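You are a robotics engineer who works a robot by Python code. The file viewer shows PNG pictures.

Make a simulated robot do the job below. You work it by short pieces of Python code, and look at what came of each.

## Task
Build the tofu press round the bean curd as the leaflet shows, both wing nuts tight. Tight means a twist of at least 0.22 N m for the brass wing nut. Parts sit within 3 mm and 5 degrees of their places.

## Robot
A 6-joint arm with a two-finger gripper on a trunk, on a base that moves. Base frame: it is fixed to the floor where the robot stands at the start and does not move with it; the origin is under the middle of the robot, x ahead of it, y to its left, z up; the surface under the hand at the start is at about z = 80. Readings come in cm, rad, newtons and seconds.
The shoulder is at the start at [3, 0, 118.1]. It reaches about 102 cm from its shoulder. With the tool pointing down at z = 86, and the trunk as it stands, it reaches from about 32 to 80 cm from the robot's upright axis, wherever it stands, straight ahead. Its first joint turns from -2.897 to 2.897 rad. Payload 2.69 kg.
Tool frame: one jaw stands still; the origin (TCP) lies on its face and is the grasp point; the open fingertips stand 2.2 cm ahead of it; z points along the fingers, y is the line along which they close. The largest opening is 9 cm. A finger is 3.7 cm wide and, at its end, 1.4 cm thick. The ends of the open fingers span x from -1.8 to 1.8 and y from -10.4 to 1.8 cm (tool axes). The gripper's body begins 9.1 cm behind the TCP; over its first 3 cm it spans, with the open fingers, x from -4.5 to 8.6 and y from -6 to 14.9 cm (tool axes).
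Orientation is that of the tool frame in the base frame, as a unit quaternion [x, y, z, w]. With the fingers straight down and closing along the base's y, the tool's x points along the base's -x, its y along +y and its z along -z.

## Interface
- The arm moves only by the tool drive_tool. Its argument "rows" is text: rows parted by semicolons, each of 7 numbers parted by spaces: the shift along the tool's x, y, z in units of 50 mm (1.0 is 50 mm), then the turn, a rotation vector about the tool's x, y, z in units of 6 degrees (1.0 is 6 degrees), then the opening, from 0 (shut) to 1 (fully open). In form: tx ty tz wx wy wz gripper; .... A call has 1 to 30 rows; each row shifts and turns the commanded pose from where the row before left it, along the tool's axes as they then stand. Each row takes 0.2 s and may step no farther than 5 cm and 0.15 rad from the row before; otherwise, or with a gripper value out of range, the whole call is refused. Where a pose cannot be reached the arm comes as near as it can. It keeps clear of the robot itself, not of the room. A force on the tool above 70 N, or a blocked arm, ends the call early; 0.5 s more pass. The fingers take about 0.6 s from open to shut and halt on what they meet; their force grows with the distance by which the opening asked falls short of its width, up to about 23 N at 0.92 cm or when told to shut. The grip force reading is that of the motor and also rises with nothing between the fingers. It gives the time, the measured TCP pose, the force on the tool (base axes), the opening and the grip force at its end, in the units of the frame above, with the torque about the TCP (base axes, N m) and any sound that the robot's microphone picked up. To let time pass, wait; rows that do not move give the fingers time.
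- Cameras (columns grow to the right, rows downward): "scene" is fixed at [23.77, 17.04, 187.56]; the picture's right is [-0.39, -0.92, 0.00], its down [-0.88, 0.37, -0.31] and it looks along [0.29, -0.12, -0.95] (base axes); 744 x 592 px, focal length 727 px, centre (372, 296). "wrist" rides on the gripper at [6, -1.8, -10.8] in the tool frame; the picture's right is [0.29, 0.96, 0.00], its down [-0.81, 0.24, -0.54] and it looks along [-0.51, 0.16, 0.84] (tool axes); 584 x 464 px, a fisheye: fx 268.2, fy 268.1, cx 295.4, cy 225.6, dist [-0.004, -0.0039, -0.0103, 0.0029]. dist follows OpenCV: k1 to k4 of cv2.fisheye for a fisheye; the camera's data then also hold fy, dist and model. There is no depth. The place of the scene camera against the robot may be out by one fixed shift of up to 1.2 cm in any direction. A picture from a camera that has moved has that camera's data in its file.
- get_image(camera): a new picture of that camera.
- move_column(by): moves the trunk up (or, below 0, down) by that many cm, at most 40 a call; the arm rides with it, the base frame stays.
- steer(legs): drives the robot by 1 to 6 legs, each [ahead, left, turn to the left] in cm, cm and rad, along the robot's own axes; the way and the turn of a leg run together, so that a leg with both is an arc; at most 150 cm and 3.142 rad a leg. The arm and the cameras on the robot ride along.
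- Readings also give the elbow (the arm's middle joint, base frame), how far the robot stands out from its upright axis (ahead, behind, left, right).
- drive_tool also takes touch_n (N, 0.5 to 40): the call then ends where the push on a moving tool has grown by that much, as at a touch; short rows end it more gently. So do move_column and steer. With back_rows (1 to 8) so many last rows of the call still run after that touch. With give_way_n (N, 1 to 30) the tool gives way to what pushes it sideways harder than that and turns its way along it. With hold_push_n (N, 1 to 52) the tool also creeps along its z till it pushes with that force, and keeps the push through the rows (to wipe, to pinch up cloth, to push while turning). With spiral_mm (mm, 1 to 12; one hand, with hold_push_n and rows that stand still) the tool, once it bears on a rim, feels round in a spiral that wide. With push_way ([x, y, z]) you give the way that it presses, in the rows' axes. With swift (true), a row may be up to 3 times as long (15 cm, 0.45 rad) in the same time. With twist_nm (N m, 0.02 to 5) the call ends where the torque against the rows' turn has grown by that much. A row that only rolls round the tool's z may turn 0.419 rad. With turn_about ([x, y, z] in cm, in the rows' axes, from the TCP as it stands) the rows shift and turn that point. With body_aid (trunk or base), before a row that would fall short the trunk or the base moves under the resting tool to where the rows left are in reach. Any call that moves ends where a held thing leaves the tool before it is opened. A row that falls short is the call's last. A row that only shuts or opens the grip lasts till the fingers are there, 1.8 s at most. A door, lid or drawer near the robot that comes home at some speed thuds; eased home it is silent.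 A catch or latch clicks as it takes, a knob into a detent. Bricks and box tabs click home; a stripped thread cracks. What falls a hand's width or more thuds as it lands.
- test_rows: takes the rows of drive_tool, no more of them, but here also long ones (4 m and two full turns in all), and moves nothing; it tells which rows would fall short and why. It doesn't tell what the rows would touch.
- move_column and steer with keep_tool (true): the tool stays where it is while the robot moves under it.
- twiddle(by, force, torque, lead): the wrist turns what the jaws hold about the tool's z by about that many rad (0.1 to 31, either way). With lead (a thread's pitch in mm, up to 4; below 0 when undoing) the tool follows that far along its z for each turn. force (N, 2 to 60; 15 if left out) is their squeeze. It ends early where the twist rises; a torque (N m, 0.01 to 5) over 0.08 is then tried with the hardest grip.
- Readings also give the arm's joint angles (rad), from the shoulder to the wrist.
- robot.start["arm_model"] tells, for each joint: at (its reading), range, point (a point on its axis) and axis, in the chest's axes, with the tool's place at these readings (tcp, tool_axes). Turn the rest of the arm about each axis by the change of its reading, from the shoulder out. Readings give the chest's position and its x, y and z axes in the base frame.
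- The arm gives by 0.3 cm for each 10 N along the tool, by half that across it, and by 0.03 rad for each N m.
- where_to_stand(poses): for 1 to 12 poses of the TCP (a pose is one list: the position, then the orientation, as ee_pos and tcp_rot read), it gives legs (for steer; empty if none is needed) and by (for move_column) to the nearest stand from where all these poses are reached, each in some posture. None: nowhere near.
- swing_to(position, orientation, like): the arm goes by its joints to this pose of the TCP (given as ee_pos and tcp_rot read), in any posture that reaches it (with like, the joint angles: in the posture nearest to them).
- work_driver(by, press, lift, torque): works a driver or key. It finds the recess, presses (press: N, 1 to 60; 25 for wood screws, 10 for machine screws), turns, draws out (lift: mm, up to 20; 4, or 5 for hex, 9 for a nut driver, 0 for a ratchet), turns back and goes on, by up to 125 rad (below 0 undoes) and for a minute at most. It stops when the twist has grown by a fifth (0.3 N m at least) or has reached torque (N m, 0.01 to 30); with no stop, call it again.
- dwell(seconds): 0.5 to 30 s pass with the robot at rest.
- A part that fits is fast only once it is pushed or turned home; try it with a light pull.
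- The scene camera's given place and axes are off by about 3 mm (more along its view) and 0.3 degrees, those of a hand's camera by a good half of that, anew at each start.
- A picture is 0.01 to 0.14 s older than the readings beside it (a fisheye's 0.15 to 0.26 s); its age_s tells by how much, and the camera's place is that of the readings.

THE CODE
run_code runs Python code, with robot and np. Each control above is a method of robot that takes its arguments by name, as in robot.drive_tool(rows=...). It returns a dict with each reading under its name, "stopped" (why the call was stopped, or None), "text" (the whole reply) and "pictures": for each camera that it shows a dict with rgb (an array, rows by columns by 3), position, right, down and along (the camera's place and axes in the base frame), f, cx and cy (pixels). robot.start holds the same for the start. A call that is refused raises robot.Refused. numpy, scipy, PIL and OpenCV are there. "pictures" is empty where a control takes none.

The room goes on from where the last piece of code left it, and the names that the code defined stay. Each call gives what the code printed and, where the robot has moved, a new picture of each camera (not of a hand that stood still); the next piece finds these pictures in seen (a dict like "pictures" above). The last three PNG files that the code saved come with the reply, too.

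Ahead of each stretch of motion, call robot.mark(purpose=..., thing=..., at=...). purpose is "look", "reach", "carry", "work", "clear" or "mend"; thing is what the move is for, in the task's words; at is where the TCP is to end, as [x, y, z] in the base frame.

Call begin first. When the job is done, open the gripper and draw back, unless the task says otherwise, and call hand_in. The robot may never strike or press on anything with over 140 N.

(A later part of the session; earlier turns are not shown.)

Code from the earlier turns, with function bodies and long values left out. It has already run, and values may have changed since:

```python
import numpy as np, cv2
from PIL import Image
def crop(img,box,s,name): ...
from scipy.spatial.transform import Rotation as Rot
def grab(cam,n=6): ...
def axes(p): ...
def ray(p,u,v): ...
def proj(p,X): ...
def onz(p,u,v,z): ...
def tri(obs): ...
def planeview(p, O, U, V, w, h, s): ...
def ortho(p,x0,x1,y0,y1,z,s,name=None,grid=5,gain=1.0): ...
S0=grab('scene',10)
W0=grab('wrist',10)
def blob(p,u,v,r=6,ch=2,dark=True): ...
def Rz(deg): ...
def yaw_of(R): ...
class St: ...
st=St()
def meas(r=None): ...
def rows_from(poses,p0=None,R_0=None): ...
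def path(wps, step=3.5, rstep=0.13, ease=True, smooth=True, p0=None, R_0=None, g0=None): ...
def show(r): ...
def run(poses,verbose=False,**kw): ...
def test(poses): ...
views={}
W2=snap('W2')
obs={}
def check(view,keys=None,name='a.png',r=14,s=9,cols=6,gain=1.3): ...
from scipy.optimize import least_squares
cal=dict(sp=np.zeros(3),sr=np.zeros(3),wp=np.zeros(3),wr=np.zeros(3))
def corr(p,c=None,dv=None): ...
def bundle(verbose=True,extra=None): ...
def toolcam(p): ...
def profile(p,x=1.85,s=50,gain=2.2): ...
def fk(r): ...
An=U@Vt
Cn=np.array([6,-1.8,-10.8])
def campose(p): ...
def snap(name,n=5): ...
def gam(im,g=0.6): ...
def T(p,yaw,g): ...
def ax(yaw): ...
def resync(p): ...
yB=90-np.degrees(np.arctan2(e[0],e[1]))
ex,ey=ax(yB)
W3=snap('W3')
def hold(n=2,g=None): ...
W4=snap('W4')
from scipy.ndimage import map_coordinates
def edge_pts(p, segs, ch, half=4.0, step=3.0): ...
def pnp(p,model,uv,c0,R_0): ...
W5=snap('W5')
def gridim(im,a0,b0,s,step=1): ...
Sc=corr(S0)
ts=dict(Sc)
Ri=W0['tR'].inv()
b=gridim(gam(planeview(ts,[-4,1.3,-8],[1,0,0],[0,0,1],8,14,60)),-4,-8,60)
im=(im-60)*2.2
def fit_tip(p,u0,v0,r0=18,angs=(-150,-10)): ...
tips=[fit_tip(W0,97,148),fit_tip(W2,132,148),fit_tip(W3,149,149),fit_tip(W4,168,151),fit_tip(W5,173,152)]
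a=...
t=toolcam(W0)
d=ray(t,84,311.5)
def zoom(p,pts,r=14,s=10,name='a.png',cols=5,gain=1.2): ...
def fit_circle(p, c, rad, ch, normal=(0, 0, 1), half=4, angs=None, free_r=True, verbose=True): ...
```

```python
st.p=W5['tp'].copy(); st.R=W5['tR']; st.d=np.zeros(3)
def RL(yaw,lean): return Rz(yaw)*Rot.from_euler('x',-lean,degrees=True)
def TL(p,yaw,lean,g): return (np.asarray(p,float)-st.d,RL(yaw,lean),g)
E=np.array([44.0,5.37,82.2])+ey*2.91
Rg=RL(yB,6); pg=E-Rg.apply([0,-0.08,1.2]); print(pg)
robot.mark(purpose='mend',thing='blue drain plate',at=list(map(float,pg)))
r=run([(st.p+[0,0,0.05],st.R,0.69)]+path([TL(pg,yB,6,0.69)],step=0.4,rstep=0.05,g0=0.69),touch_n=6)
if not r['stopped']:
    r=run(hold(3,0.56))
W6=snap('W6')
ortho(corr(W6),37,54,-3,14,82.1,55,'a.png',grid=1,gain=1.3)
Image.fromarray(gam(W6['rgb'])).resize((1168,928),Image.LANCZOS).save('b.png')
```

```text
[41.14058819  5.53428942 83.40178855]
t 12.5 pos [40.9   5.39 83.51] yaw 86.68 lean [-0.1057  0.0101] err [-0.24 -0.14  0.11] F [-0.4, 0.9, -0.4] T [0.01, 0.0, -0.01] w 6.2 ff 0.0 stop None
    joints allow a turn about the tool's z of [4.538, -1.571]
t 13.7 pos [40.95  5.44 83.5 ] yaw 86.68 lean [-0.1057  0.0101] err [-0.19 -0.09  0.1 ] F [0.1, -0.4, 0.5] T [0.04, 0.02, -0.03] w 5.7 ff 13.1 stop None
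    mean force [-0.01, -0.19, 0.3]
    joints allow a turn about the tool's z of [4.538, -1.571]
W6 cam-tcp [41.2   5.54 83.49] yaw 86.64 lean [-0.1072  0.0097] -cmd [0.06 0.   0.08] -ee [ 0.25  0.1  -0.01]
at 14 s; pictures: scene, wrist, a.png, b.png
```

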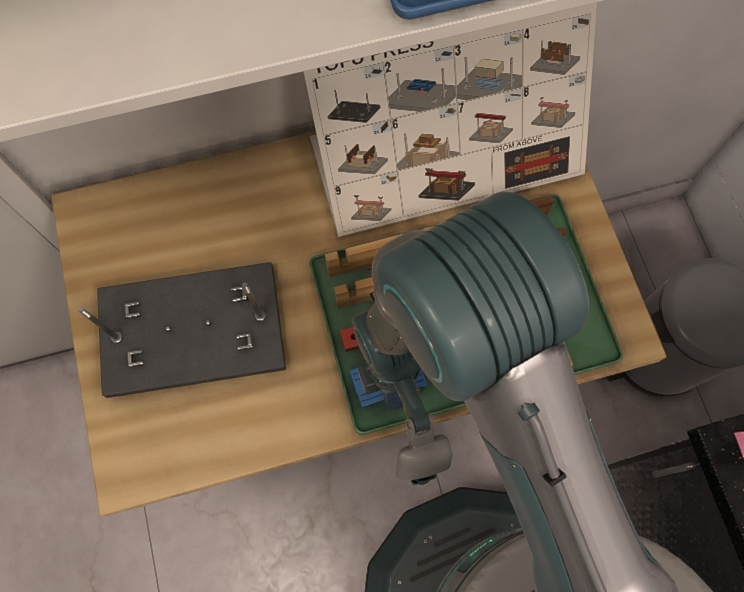

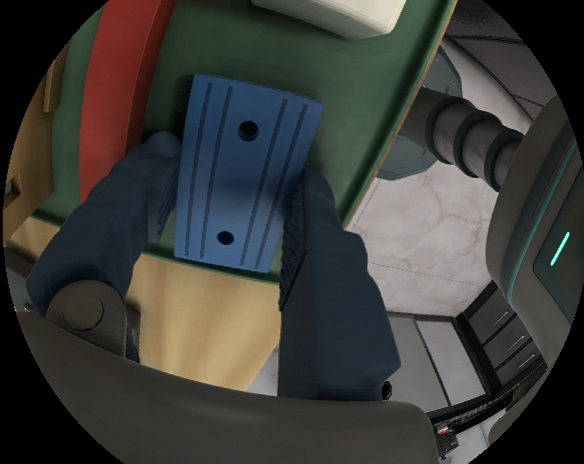

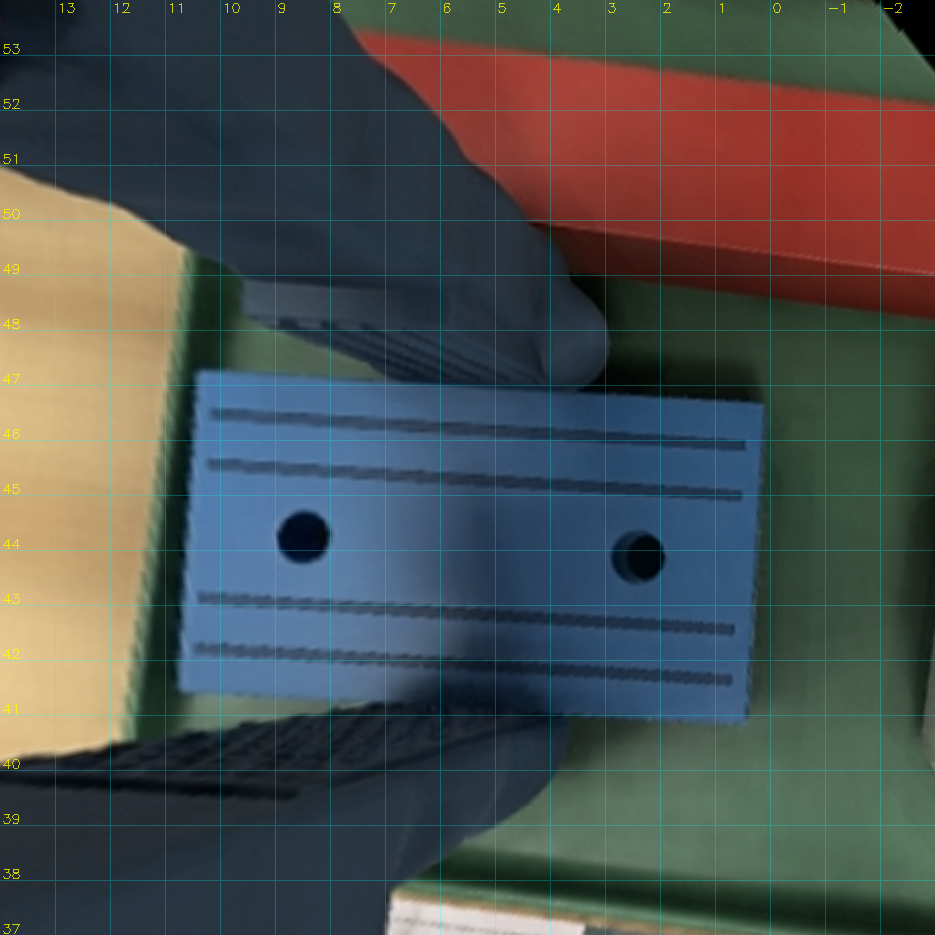

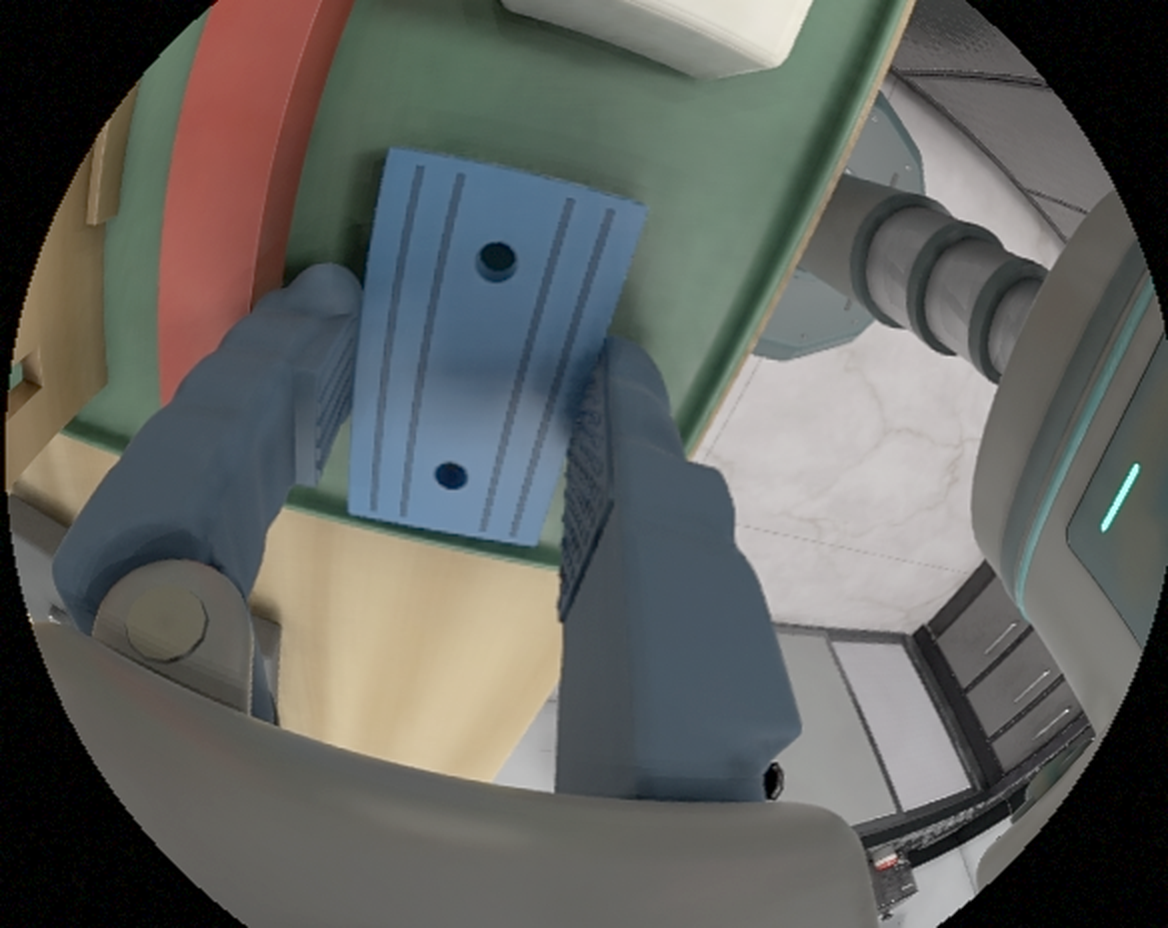

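```python
robot.mark(purpose='carry',thing='blue drain plate',at=[59.8,30.6,84.5])
yP=76.3; px,py=ax(yP)
r=run(path([TL([41.2,5.6,87],yB,6,0.56),TL([44.5,22,91],81,6,0.56),TL([52,32,91],yP,6,0.56)],step=3.0))
W7=snap('W7')
S2=grab('scene',4)
Image.fromarray(gam(W7['rgb'])).resize((1460,1160),Image.LANCZOS).save('a.png')
ortho(corr(W7),48,76,12,46,82.4,35,'b.png',grid=2,gain=1.6)
```

```text
t 16.8 pos [51.93 31.99 91.  ] yaw 76.09 lean [-0.0993  0.0264] err [-0.07 -0.01  0.  ] F [0.4, -0.7, -0.4] T [0.0, 0.0, 0.01] w 5.7 ff 14.1 stop None
    joints allow a turn about the tool's z of [3.84, -2.094]
W7 cam-tcp [52.12 32.12 90.94] yaw 76.15 lean [-0.0983  0.0242] -cmd [ 0.12  0.12 -0.06] -ee [ 0.19  0.13 -0.06]
at 17 s; pictures: scene, wrist, a.png, b.png
```

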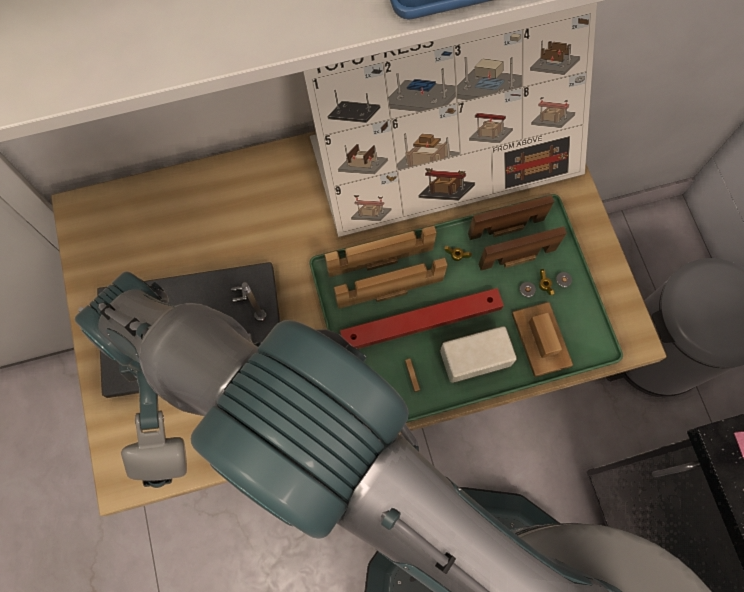

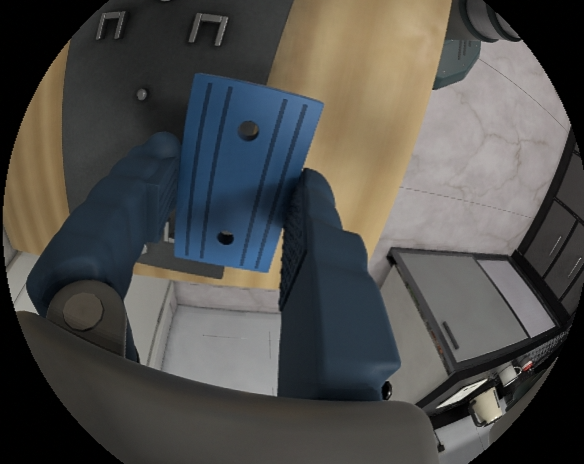

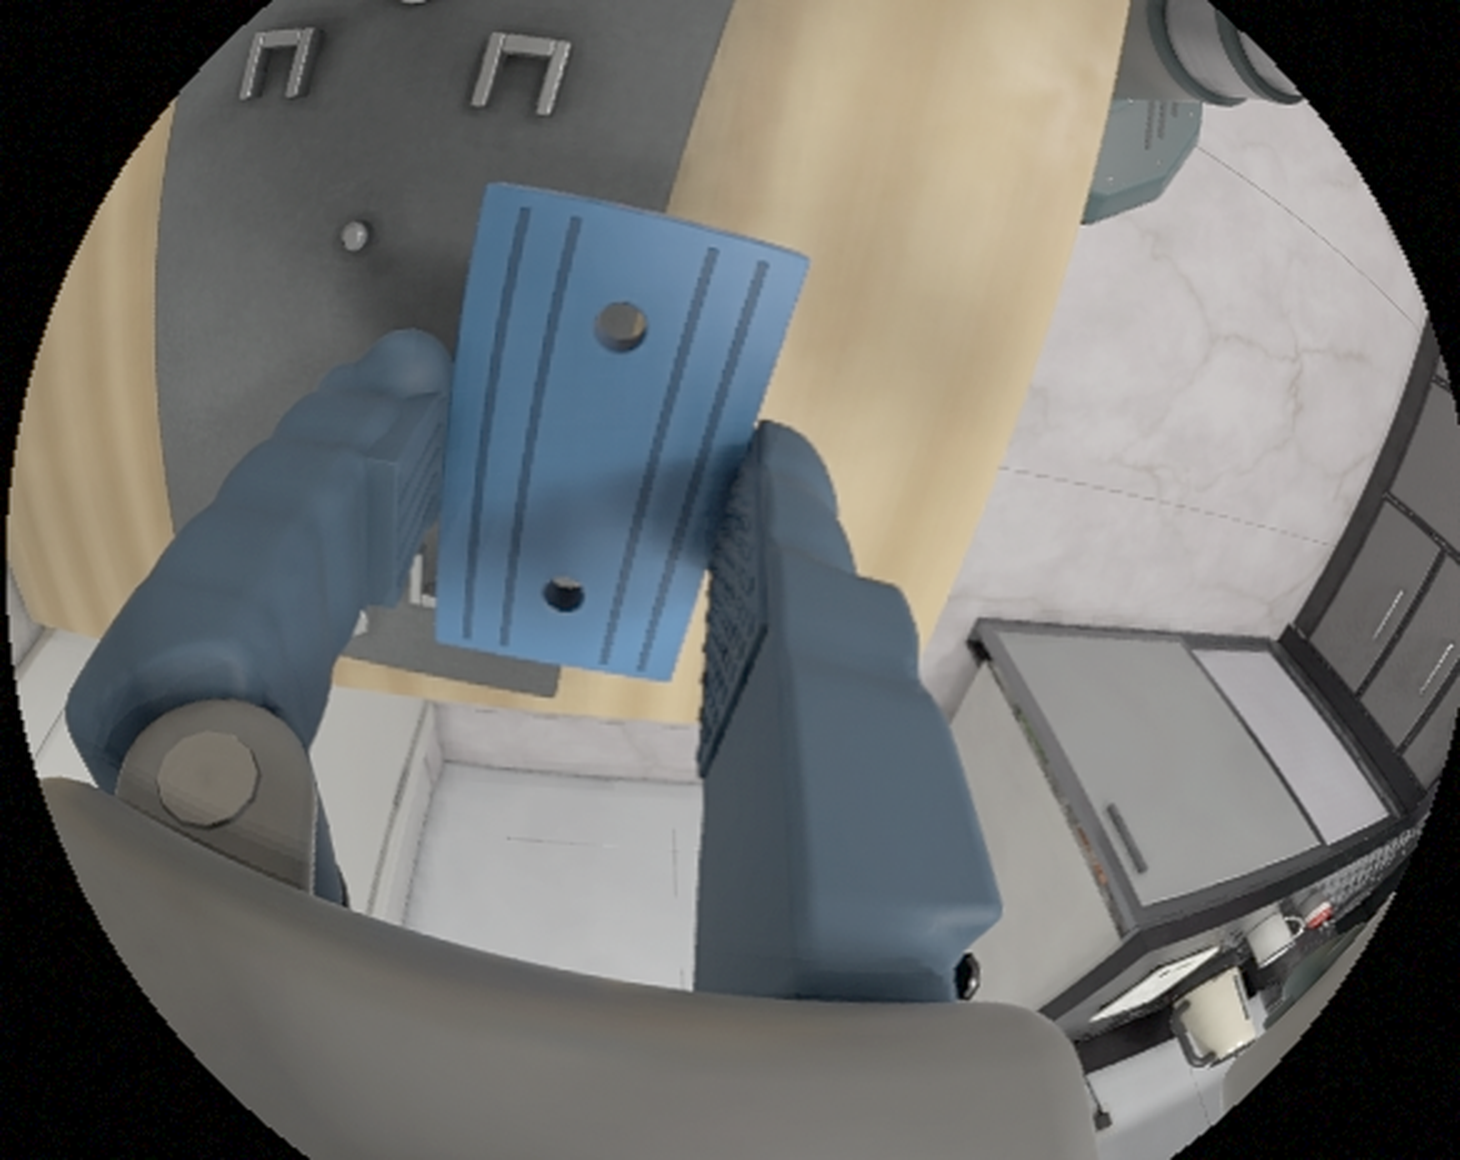

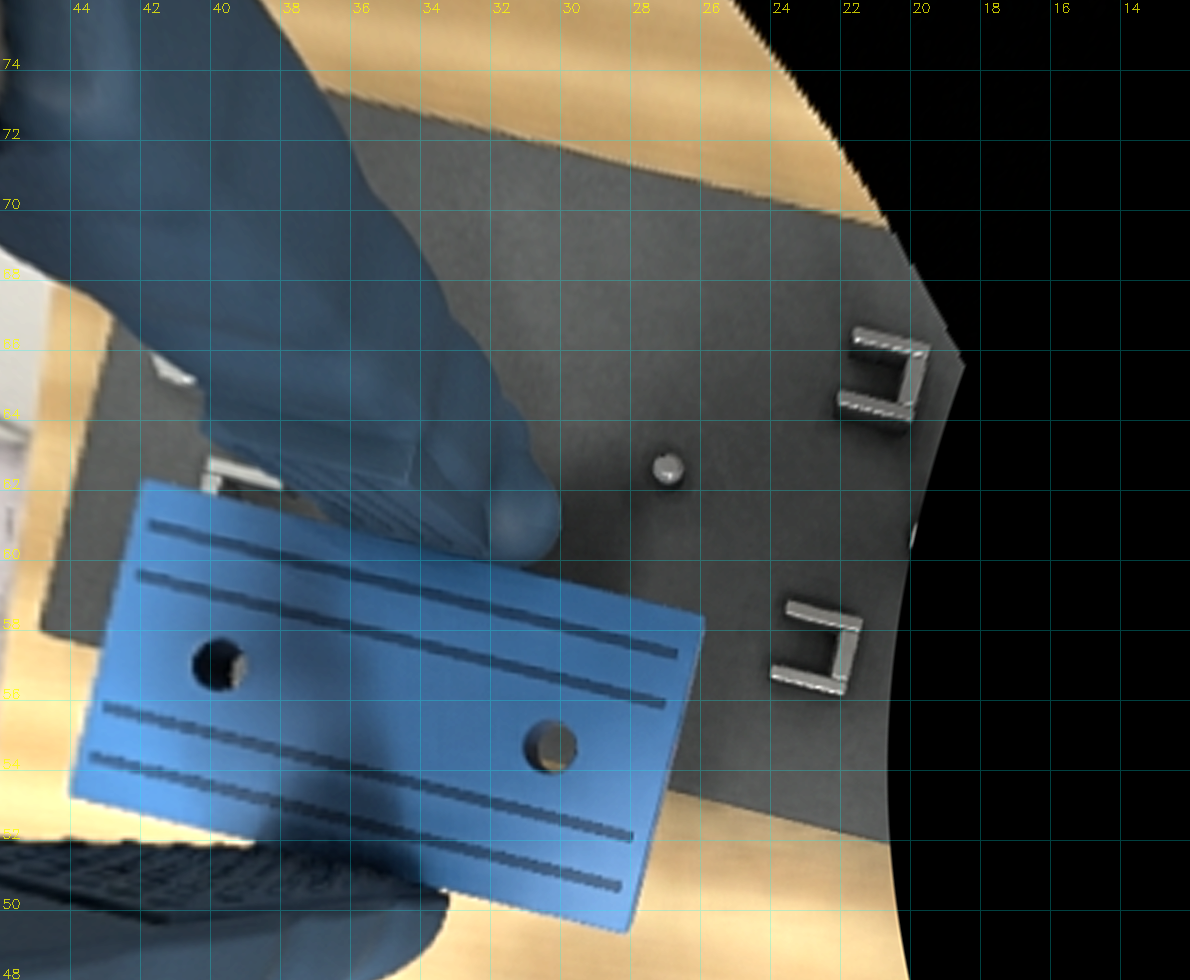

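```python
B=dict(O=np.array([62.67,29.9,0]),yaw=76.28)
def bax():
    a=np.radians(90-B['yaw']); return np.array([np.sin(a),np.cos(a),0]),np.array([np.cos(a),-np.sin(a),0])
def b2w(u,v,z):
    U,V=bax(); return B['O']+U*u+V*v+np.array([0,0,z])
def w2b(X):
    U,V=bax(); d=np.asarray(X)-B['O']; return np.stack([d@U,d@V,d[...,2]],-1)
def bortho(p,u0,u1,v0,v1,z,s,name=None,grid=1,g=0.6):
    U,V=bax(); im=gam(planeview(p,b2w(u1,v1,z),-U,-V,u1-u0,v1-v0,s),g).copy(); ov=im.copy()
    for v in np.arange(np.ceil(v0/grid)*grid,v1,grid):
        r=int((v1-v)*s); cv2.line(ov,(0,r),(im.shape[1],r),(0,255,255),1); cv2.putText(im,'%g'%v,(2,r-2),0,0.45,(255,255,0),1)
    for u in np.arange(np.ceil(u0/grid)*grid,u1,grid):
        c=int((u1-u)*s); cv2.line(ov,(c,0),(c,im.shape[0]),(0,255,255),1); cv2.putText(im,'%g'%u,(c+2,12),0,0.45,(255,255,0),1)
    im=cv2.addWeighted(im,0.78,ov,0.22,0)
    if name: Image.fromarray(im).save(name)
    return im
bortho(corr(S0),-15,15,-10,10,82.4,50,'a.png')
bortho(corr(W7),-12,1,-10,10,83.0,55,'b.png')
crop(gam(W7['rgb']),(85,0,245,115),9,'c.png')
```

```text
at 17 s; pictures: a.png, b.png, c.png
```

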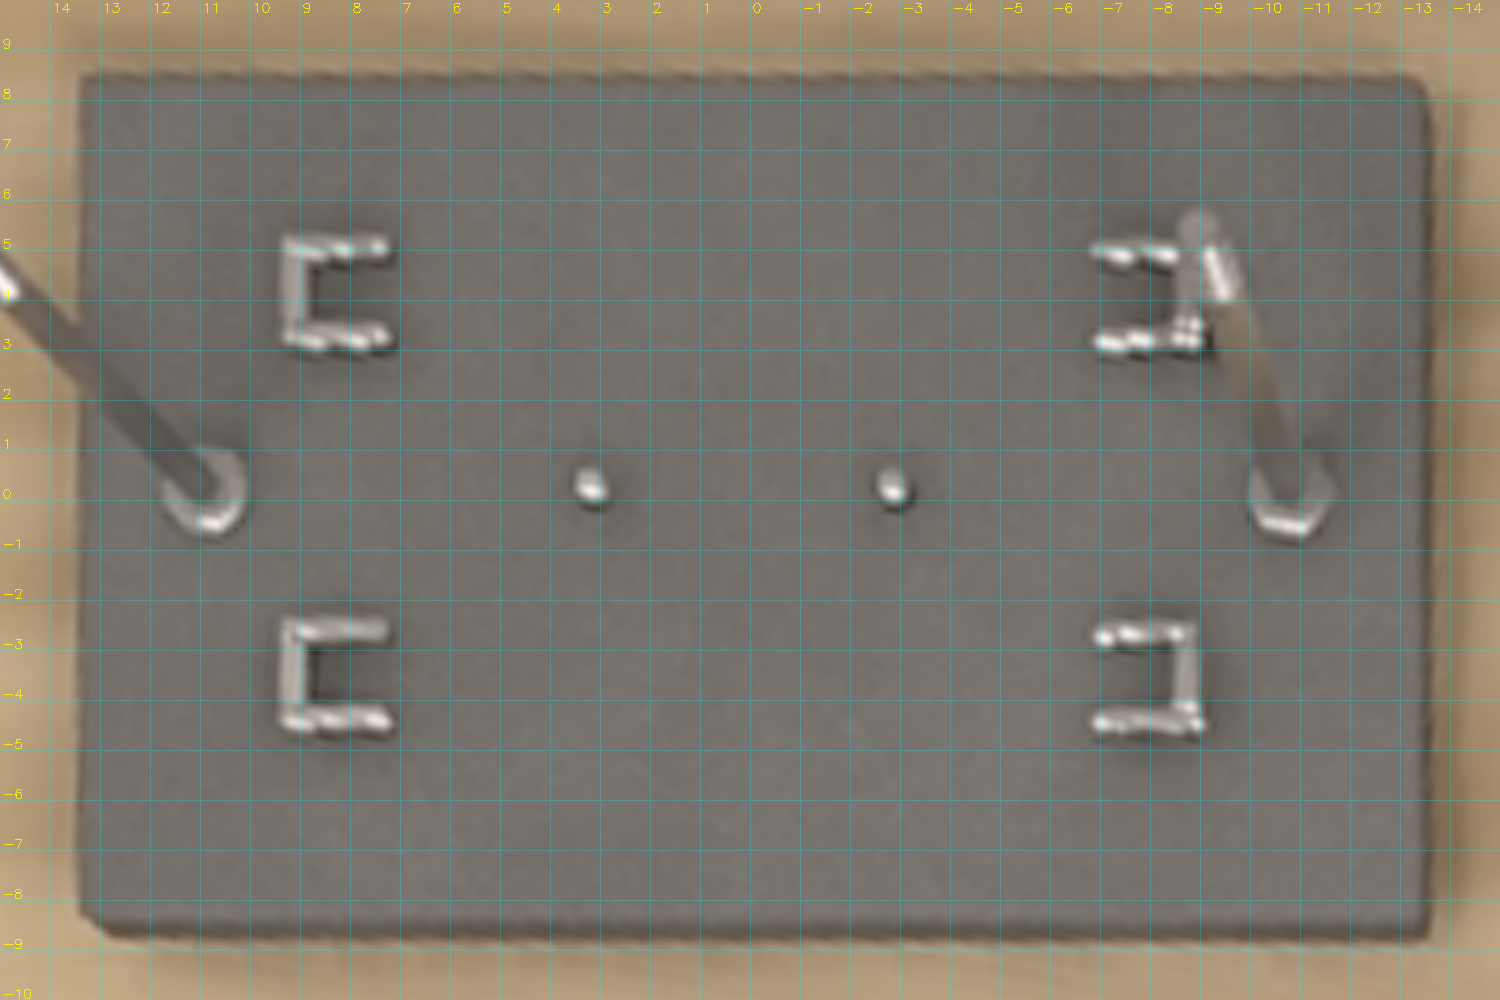

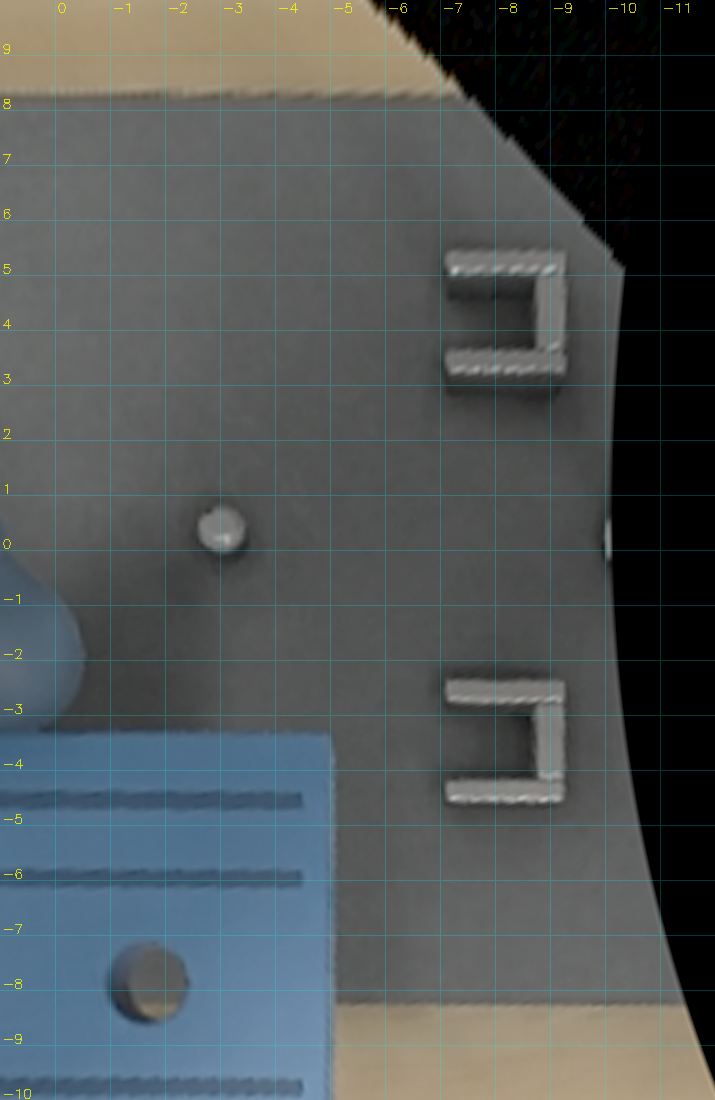

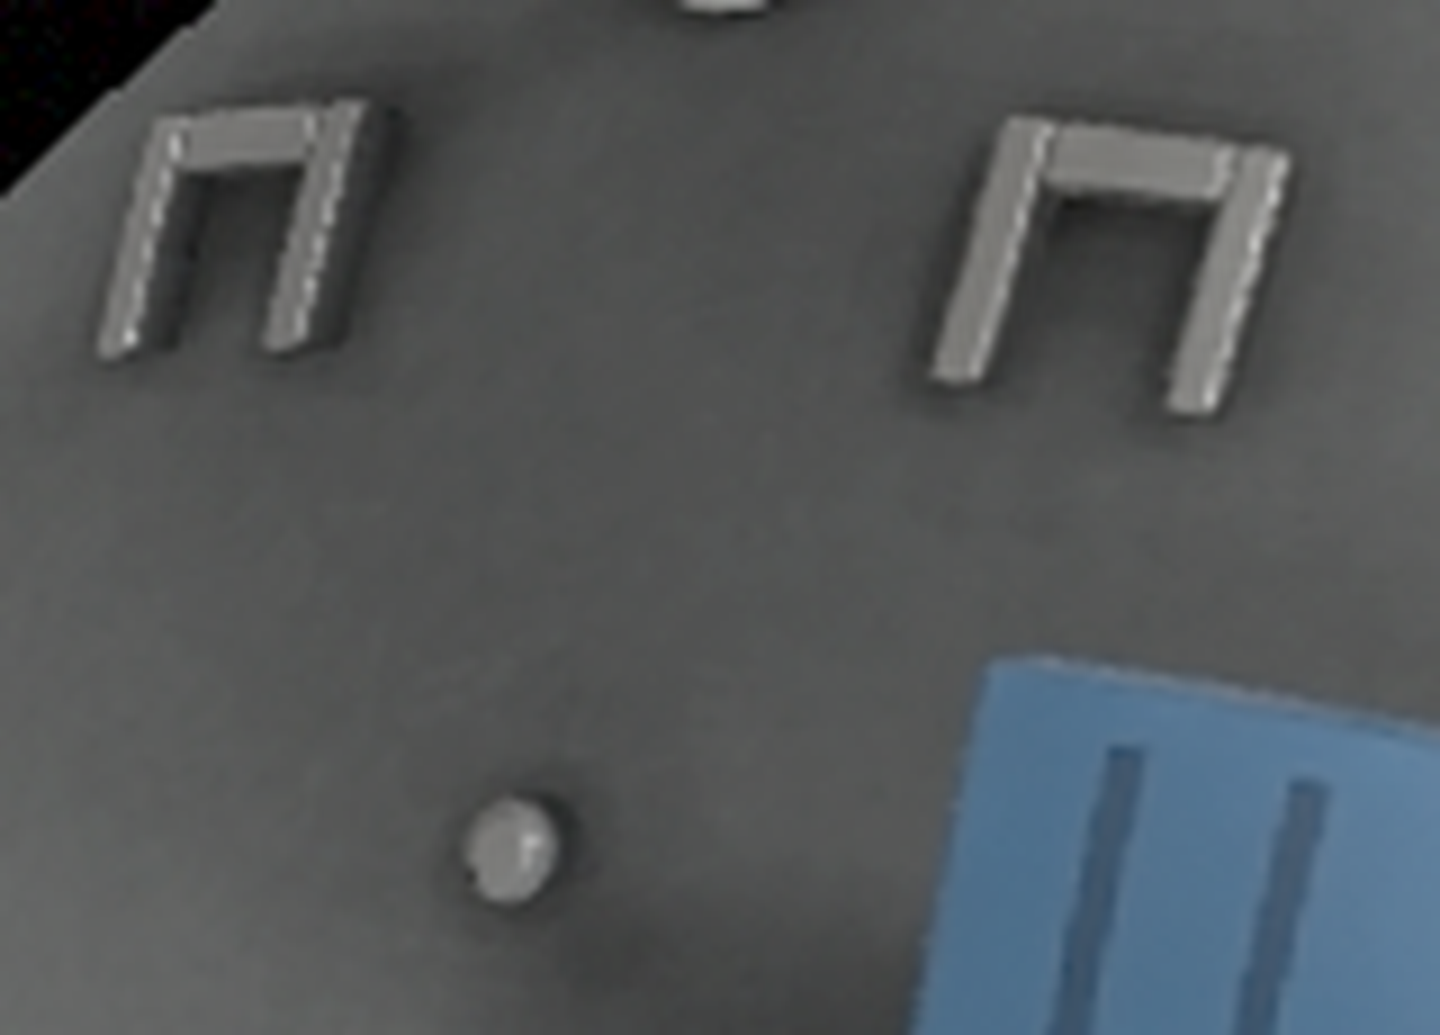

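```python
GR=np.array([1,1,1.])/3
def seg(A,Bp,C,ch=GR,tag=''): return (np.asarray(A,float),np.asarray(Bp,float),np.asarray(C,float),np.asarray(ch,float),tag)
def circ_segs(c,r,ch,inside=True,n=24,a0=0,a1=360,tag='circ',e1=(1,0,0),e2=(0,1,0)):
    c=np.asarray(c,float); e1=np.array(e1,float); e2=np.array(e2,float); out=[]
    for a in np.radians(np.linspace(a0,a1,n,endpoint=False)+(a1-a0)/n/2):
        d=np.cos(a)*e1+np.sin(a)*e2; t=-np.sin(a)*e1+np.cos(a)*e2
        out.append(seg(c+r*d-1e-3*t,c+r*d+1e-3*t,c+r*d*(0.5 if inside else 1.5),ch,tag))
    return out
def finger_mask(p,grow=4):
    im=p['f32']; m=np.zeros(im.shape[:2],np.uint8)
    if p.get('model')!='fisheye': return m>0
    cv2.fillPoly(m,[np.int32([(303,167),(322,171),(335,198),(344,229),(362,234),(370,275),(388,310),(401,364),(393,398),(430,405),(442,464),(0,464),(0,305),(45,318),(150,368),(278,396),(278,265),(286,205)])],1)
    t=toolcam(p); wd=p.get('w',8.99)
    th=np.arcsin((wd+0.9-4.2)/9.9)-np.arcsin((5.48+0.9-4.2)/9.9); c,s_=np.cos(th),np.sin(th)
    pts=[]
    for (y,z,hw,rr) in [(-6.75,0.9,1.15,1.03),(-6.6,-1,1.1,0.9),(-6.2,-3,1.0,1.05),(-5.9,-5,1.0,1.1),(-5.3,-7.8,1.0,1.2),(-5.4,-2.3,1.2,0.3)]:
        dy,dz=y+4.2,z+8.8; yy=-4.2+c*dy-s_*dz; zz=-8.8+s_*dy+c*dz
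        sph=np.random.RandomState(0).randn(150,3); sph/=np.linalg.norm(sph,axis=1)[:,None]
        pts.append(np.vstack([proj(t,np.array([x,yy,zz])+rr*sph) for x in(-hw,hw)]))
    for i,j in [(0,1),(1,2),(2,3),(3,4),(0,5),(2,5)]:
        cv2.fillConvexPoly(m,cv2.convexHull(np.int32(np.vstack([pts[i],pts[j]]))),1)
    yy,xx=np.mgrid[:464,:584]; m[np.hypot(xx-295.4,yy-225.6)>288]=1
    return cv2.dilate(m,np.ones((2*grow+1,2*grow+1),np.uint8))>0
def measure(p,segs,half,mask,step=3.0,ming=4):
    out=[]; H,W=p['rgb'].shape[:2]; ss=np.arange(-half-.5,half+.51,.25); cache={}
    for i,(A,Bp,C,ch,tag) in enumerate(segs):
        key=tuple(ch)
        if key not in cache: cache[key]=p['f32']@ch
        g=cache[key]; n=max(1,int(np.linalg.norm(proj(p,A)-proj(p,Bp))/step))
        for t in (np.arange(n)+.5)/n:
            X=A+(Bp-A)*t; u=proj(p,X)
            if not(2<u[0]<W-3 and 2<u[1]<H-3) or mask[int(u[1]+.5),int(u[0]+.5)]: continue
            e=(Bp-A)/np.linalg.norm(Bp-A); d=proj(p,X+e*1e-3)-u; d/=np.linalg.norm(d); nn=np.array([-d[1],d[0]])
            w_=C-X; w_=w_-e*(w_@e); 
            if (proj(p,X+w_*1e-3)-u)@nn<0: nn=-nn
            offs=(-1,0,1) if np.linalg.norm(Bp-A)>0.01 else (0,)
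            pr=np.mean([map_coordinates(g,[u[1]+ss*nn[1]+o*d[1],u[0]+ss*nn[0]+o*d[0]],order=1,mode='nearest') for o in offs],0)
            gr=pr[4:]-pr[:-4]; k=(gr*np.exp(-0.5*(ss[2:-2]/half)**2)).argmax()
            if gr[k]<ming or k==0 or k==len(gr)-1: continue
            wv=np.clip(gr-0.5*gr[k],0,None)*(np.abs(np.arange(len(gr))-k)<=5); so=(wv*ss[2:-2]).sum()/wv.sum()
            out.append((i,t,*(u+so*nn),*nn))
    return np.array(out).reshape(-1,6)
def shifted(q,d):
    q=dict(q); q['position']=q['position']+d[:3]; q['right'],q['down'],q['along']=Rot.from_rotvec(d[3:]).apply(axes(q)); return q
def efit(model,x0,sx,cams,masks=None,sv=None,halves=(5,3,2),name='a.png',sp=0.5,scale=3,verbose=True,box=None,ming=4):
    # model(x:dict,i)->segs ; sx prior sigmas for the free keys ; sv per view pose sigmas or None
    keys=list(sx); x=dict(x0); nv=len(cams); sv=sv or [None]*nv; fv=[i for i in range(nv) if sv[i] is not None]
    masks=masks or [finger_mask(c) for c in cams]
    z=np.r_[[x0[k] for k in keys],np.zeros(6*len(fv))]; z0=z.copy(); sg=np.r_[[sx[k] for k in keys],np.ravel([sv[i] for i in fv])]
    def un(z):
        x=dict(x0); x.update(zip(keys,z)); cs=list(cams)
        for j,i in enumerate(fv): cs[i]=shifted(cams[i],z[len(keys)+6*j:len(keys)+6*j+6])
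        return x,cs
    for half in halves:
        x,cs=un(z); M=[measure(cs[i],model(x,i),half,masks[i],ming=ming) for i in range(nv)]
        def res(z):
            x,cs=un(z); out=[]
            for i in range(nv):
                if not len(M[i]): continue
                S=model(x,i); A=np.array([s_[0] for s_ in S]); Bp=np.array([s_[1] for s_ in S]); ii=M[i][:,0].astype(int)
                X=A[ii]+(Bp[ii]-A[ii])*M[i][:,1:2]; out.append(((proj(cs[i],X)-M[i][:,2:4])*M[i][:,4:6]).sum(1))
            return np.concatenate(out)
        def f(z):
            e=res(z)/sp; return np.r_[np.sign(e)*np.sqrt(np.log1p(e*e)),(z-z0)/sg]
        sol=least_squares(f,z,x_scale=sg); z=sol.x
    x,cs=un(z); sd=np.sqrt(np.diag(np.linalg.pinv(sol.jac.T@sol.jac))); e=res(z)
    if verbose:
        print(' '.join('%s=%.3f(%.3f)'%(k,x[k],sd[j]) for j,k in enumerate(keys)),'| n',[len(m) for m in M],'med res %.2f'%np.median(np.abs(e)))
        for j,i in enumerate(fv): print('  view',i,'dp',z[len(keys)+6*j:][:3].round(3),'dr',z[len(keys)+6*j+3:][:3].round(4),'sd',sd[len(keys)+6*j:][:3].round(3))
    if name:
        tiles=[]
        for i in range(nv):
            S=model(x,i); P=np.vstack([proj(cs[i],s_[0]+(s_[1]-s_[0])*np.linspace(0,1,5)[:,None]) for s_ in S]); H,W=cams[i]['rgb'].shape[:2]
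            bx=box or (max(0,int(P[:,0].min())-15),max(0,int(P[:,1].min())-15),min(W,int(P[:,0].max())+15),min(H,int(P[:,1].max())+15))
            sc_=min(900/(bx[3]-bx[1]),1700/nv/(bx[2]-bx[0]),8)
            im=cv2.resize(gam(cams[i]['rgb'][bx[1]:bx[3],bx[0]:bx[2]]),None,fx=sc_,fy=sc_,interpolation=cv2.INTER_CUBIC)
            tr=lambda u:np.int32(((u-bx[:2]+.5)*sc_-.5)*8)
            for s_ in S: cv2.polylines(im,[tr(proj(cs[i],s_[0]+(s_[1]-s_[0])*np.linspace(0,1,12)[:,None]))],False,(255,0,0),1,cv2.LINE_AA,3)
            for m in M[i]: cv2.circle(im,tuple(int(a) for a in tr(m[2:4])),10,(0,255,0),-1,cv2.LINE_AA,3)
            tiles.append(np.pad(im,((0,902-im.shape[0]),(0,4),(0,0))))
        Image.fromarray(np.hstack(tiles)).save(name)
    return x,cs
def base_segs(x,parts=('edge','guide','pin'),ends=(-1,1),sides=(-1,1)):
    a=np.radians(90-x['yaw']); U=np.array([np.sin(a),np.cos(a),0]); V=np.array([np.cos(a),-np.sin(a),0]); O=np.array([x['ox'],x['oy'],x['z']])
    P=lambda u,v,h:O+U*u+V*v+[0,0,h]; S=[]; ch=np.array([-1,0,1.])
    if 'edge' in parts:
        for s_ in(-1,1):
            S.append(seg(P(-x['L']+1,s_*x['W'],0),P(x['L']-1,s_*x['W'],0),P(0,0,0),ch,'e%d'%s_)); S.append(seg(P(s_*x['L'],-x['W']+1,0),P(s_*x['L'],x['W']-1,0),P(0,0,0),ch,'f%d'%s_))
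    if 'guide' in parts:
        h=x['gh']
        for e in ends:
            for s_ in sides:
                vc=s_*x['gv']
                for k in(-1,1):
                    vm=vc+k*(x['gi']+x['go'])/2
                    S.append(seg(P(e*(x['u0']+.15),vc+k*x['go'],h),P(e*(x['u1']-.15),vc+k*x['go'],h),P(e*8,vm,h),GR,'g'))
                    S.append(seg(P(e*(x['u0']+.15),vc+k*x['gi'],h),P(e*(x['ui']-.15),vc+k*x['gi'],h),P(e*8,vm,h),GR,'g'))
                    S.append(seg(P(e*x['u0'],vm-.05,h),P(e*x['u0'],vm+.05,h),P(e*8,vm,h),GR,'g'))
                S.append(seg(P(e*x['u1'],vc-.9,h),P(e*x['u1'],vc+.9,h),P(e*8,vc,h),GR,'g')); S.append(seg(P(e*x['ui'],vc-.5,h),P(e*x['ui'],vc+.5,h),P(e*9,vc,h),GR,'g'))
    if 'pin' in parts:
        for e in ends: S+=circ_segs(P(e*3,0,x['ph']),x['pr'],GR,True,12)
    return S
xb=dict(ox=62.67,oy=29.9,z=82.4,yaw=76.28,L=13.5,W=8.5,gh=1.2,gv=3.8,gi=0.7,go=1.1,u0=7.0,u1=9.0,ui=8.5,ph=0.8,pr=0.38)
def polymask(p,polys,base=None):
    m=np.zeros(p['rgb'].shape[:2],np.uint8)
    for P in polys: cv2.fillPoly(m,[np.int32(P)],1)
    return (m>0)|(finger_mask(p) if base is None else base)
plate_poly=[(190,68),(328,97),(274,278),(169,262)]
mS=polymask(S0,[[(238,278),(252,278),(268,312),(254,315)],[(75,305),(90,303),(122,335),(112,342)]])
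def mod(x,i):
    S=base_segs(x)
    if i==0: S=[s_ for s_ in S if s_[4] not in('e-1','f-1')]
    return S
xb,cs=efit(mod,xb,dict(ox=.3,oy=.3,z=.3,yaw=.5,L=.1,W=.1,gh=.3,gv=.1,gi=.1,go=.1,u0=.1,u1=.1,ui=.1,ph=.2,pr=.05),[corr(S0),corr(W7)],[mS,polymask(W7,[plate_poly])],sv=[None,[.1,.1,.1,.002,.002,.002]],halves=(4,2.5,2))
```

```text
ox=62.648(0.039) oy=29.866(0.019) z=82.486(0.108) yaw=76.137(0.055) L=13.441(0.027) W=8.472(0.016) gh=0.936(0.028) gv=3.793(0.008) gi=0.686(0.008) go=1.067(0.007) u0=7.011(0.020) u1=9.084(0.020) ui=8.608(0.020) ph=0.843(0.046) pr=0.326(0.015) | n [170, 178] med res 0.07
  view 1 dp [-0.175  0.09  -0.058] dr [ 0.0011  0.0016 -0.0003] sd [0.044 0.04  0.086]
at 17 s; pictures: a.png
```

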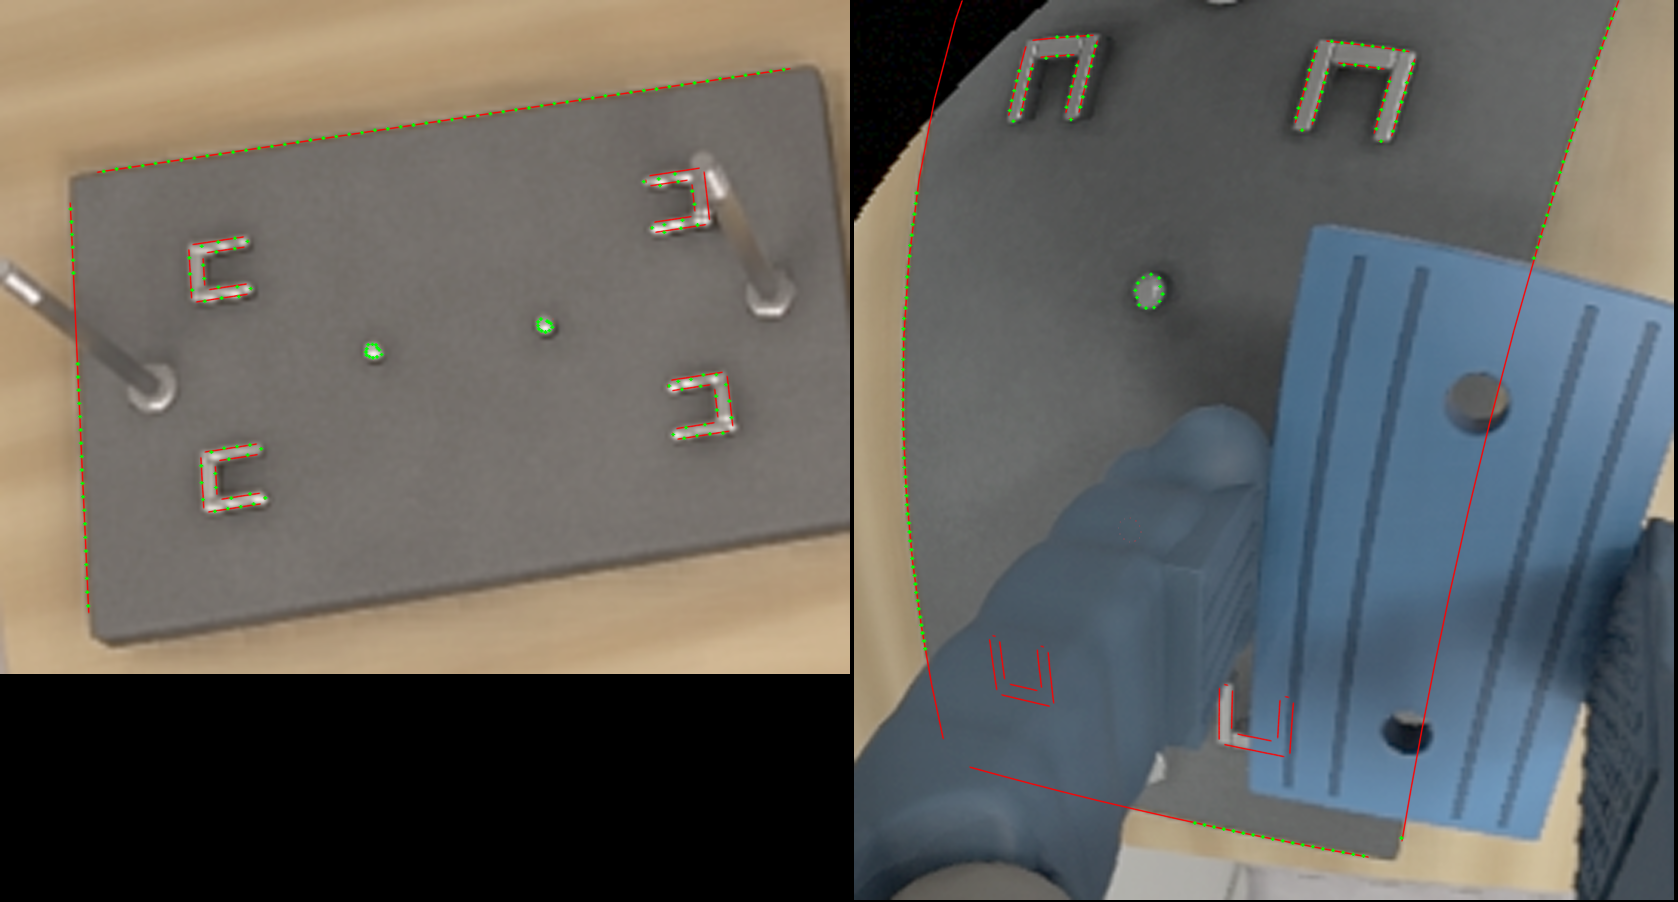

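```python
def mount(): return Cn+cal['wp'],Rot.from_rotvec(cal['wr']).as_matrix()@An
def tool_of(q):
    C,A=mount(); U,_,Vt=np.linalg.svd(axes(q).T@A); R=Rot.from_matrix(U@Vt); return q['position']-R.apply(C),R
def toolcam(p):
    t=dict(p); C,A=mount(); t['position']=C; t['right'],t['down'],t['along']=A; return t
def frame(x,R_0=None):
    R=Rot.from_rotvec([x['rx'],x['ry'],x['rz']])*(R_0 or Rot.identity()); c=np.array([x['cx'],x['cy'],x['cz']]); return c,R
BL=np.array([-1,0,1.])
def plate_segs(x,R_0):
    c,R=frame(x,R_0); P=lambda a,b,h=0:c+R.apply([a,b,h]); S=[]   # a long axis, b across
    for s_ in(-1,1):
        S.append(seg(P(-x['L']+.2,s_*x['W']),P(x['L']-.2,s_*x['W']),c,BL,'l')); S.append(seg(P(s_*x['L'],-x['W']+.2),P(s_*x['L'],x['W']-.2),c,BL,'s'))
        S+=circ_segs(P(s_*3,0),x['hr'],[0,0,1.],False,20,e1=R.apply([1,0,0]),e2=R.apply([0,1,0]))
        for g in(x['g1'],x['g2']):
            for k in(-1,1): S.append(seg(P(-4.4,s_*g+k*x['gw']),P(4.4,s_*g+k*x['gw']),P(0,s_*g+k),[0,0,1.],'g'))
    return S
R_pl=Rot.from_euler('x',6,degrees=True)
xp=dict(cx=0.1,cy=-2.95,cz=1.0,rx=0,ry=0,rz=0,L=5.1,W=2.9,hr=0.46,g1=1.2,g2=2.1,gw=0.08)
c,R=pnp(toolcam(W7),np.array([[-3,0,0],[3,0,0],[-5.1,-2.9,0],[5.1,-2.9,0],[5.1,2.9,0],[-5.1,2.9,0]]),np.array([(225.5,237.5),(248,130.3),(174.3,255.5),(195,72.5),(323.5,102.5),(268,272)]),[0,-3,1],R_pl)
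xp.update(cx=c[0],cy=c[1],cz=c[2]); R_pl=R
xp,_=efit(lambda x,i:plate_segs(x,R_pl),xp,dict(cx=.3,cy=.3,cz=.3,rx=.05,ry=.05,rz=.05,L=.05,W=.05,hr=.05,g1=.1,g2=.1,gw=.03),[toolcam(W7)],halves=(3,2,2))
cpl,Rpl=frame(xp,R_pl); print(cpl,Rpl.as_euler('xyz',degrees=True))
tp,tR=tool_of(cs[1]); print('tool now',tp,yaw_of(tR),'cmd',st.p, 'plate in world', tp+tR.apply(cpl),(tR*Rpl).apply([0,0,1]),yaw_of(tR*Rpl))
```

```text
c [ 0.03 -2.97  1.02] euler zyx [-0.16 -0.34  6.05] res [ 0.  -0.7 -0.  -0.2 -0.2  0.2 -0.2  0.4  0.2  0.1  0.   0.3]
cx=0.040(0.015) cy=-2.971(0.004) cz=0.904(0.035) rx=-0.000(0.004) ry=0.011(0.002) rz=0.003(0.001) L=5.117(0.013) W=2.886(0.010) hr=0.474(0.005) g1=1.202(0.004) g2=2.104(0.007) gw=0.104(0.001) | n [585] med res 0.10
[ 0.04003366 -2.97070383  0.90353996] [6.02620822 0.30467731 0.03479405]
tool now [51.92525513 32.21712072 90.88918347] 76.13703814507839 cmd [52. 32. 91.] plate in world [54.69419644 31.49314501 89.68423882] [ 7.37640513e-04 -5.03037067e-03 -9.99987076e-01] 76.13052180381038
at 17 s; pictures: a.png
```

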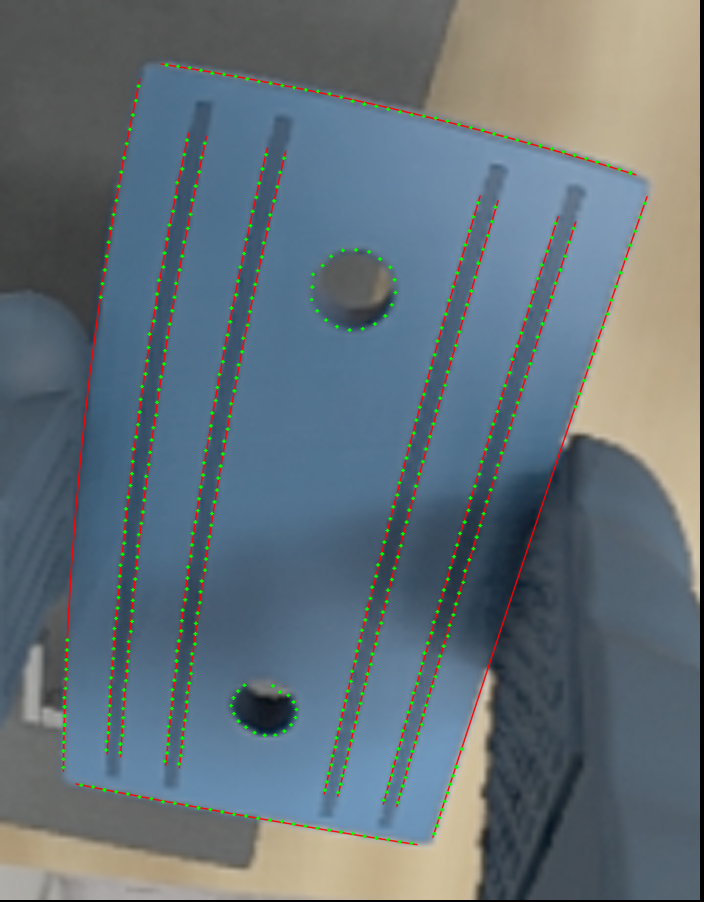

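```python
st.dR=Rot.identity()
def sync(q):
    tp,tR=tool_of(q); st.d=tp-st.p; st.dR=tR*st.R.inv(); return tp,tR
def C_(p,R,g): return (np.asarray(p,float)-st.d,st.dR.inv()*R,g)
def tool_for(c_obj,R_obj,c_t,R_t):
    R=R_t*R_obj.inv(); return np.asarray(c_t,float)-R.apply(c_obj),R
B['O']=np.array([xb['ox'],xb['oy'],0]); B['yaw']=xb['yaw']; ZB=xb['z']
sync(cs[1])
p1,R1=tool_for(cpl,Rpl,b2w(0,0,ZB+2.3),Rz(B['yaw']))
print(p1)
r=run(path([C_(p1+[-0.8,0.2,2.0],R1,0.56),C_(p1,R1,0.56)],step=2.2))
W8=snap('W8')
SV=[.15,.15,.15,.002,.002,.004]
def locate(p,polys,parts=('edge','guide','pin'),name='a.png',extra=None,**kw):
    def mod(x,i): return base_segs(x,parts,**kw)+(extra or [])
    _,cs=efit(mod,xb,{},[corr(p)],[polymask(p,polys)],sv=[SV],halves=(6,3,2),name=name)
    tp,tR=tool_of(cs[0]); print('tool',tp.round(2),'in base',w2b(tp).round(2),'yaw %.2f'%yaw_of(tR),'-cmd',(tp-st.p).round(2)); return cs[0]
q8=locate(W8,[plate_poly])
xp,_=efit(lambda x,i:plate_segs(x,R_pl),xp,dict(cx=.3,cy=.3,cz=.3,rx=.05,ry=.05,rz=.05),[toolcam(W8)],halves=(3,2),name=None)
cpl,Rpl=frame(xp,R_pl); tp,tR=tool_of(q8)
print('holes in base',[w2b(tp+tR.apply(cpl+Rpl.apply([a,0,0.8]))).round(3) for a in(-3,3)])
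Image.fromarray(gam(W8['rgb'])).resize((1168,928),Image.LANCZOS).save('b.png')
```

```text
[59.87961926 30.58371466 85.99669983]
t 18.6 pos [59.8  30.29 86.16] yaw 76.19 lean [-0.1014  0.0322] err [-0.15 -0.08  0.05] F [0.4, 0.4, -0.9] T [0.04, 0.05, 0.01] w 5.7 ff 14.2 stop None
    joints allow a turn about the tool's z of [3.84, -1.92]
W8 cam-tcp [59.77 30.56 86.07] yaw 76.15 lean [-0.1001  0.0336] -cmd [-0.18  0.19 -0.04] -ee [-0.03  0.27 -0.09]
 | n [294] med res 0.16
  view 0 dp [ 0.01  -0.086  0.102] dr [-0.0076  0.0016  0.0008] sd [0.014 0.013 0.005]
tool [59.76 30.39 86.13] in base [-0.18 -2.93 86.13] yaw 76.16 -cmd [-0.19  0.02  0.02]
cx=0.035(0.003) cy=-2.970(0.002) cz=0.896(0.007) rx=-0.005(0.004) ry=0.012(0.001) rz=0.004(0.000) | n [587] med res 0.11
holes in base [array([ 2.7790e+00, -7.3000e-02,  8.4107e+01]), array([-3.221e+00, -7.200e-02,  8.414e+01])]
at 19 s; pictures: scene, wrist, a.png, b.png
```

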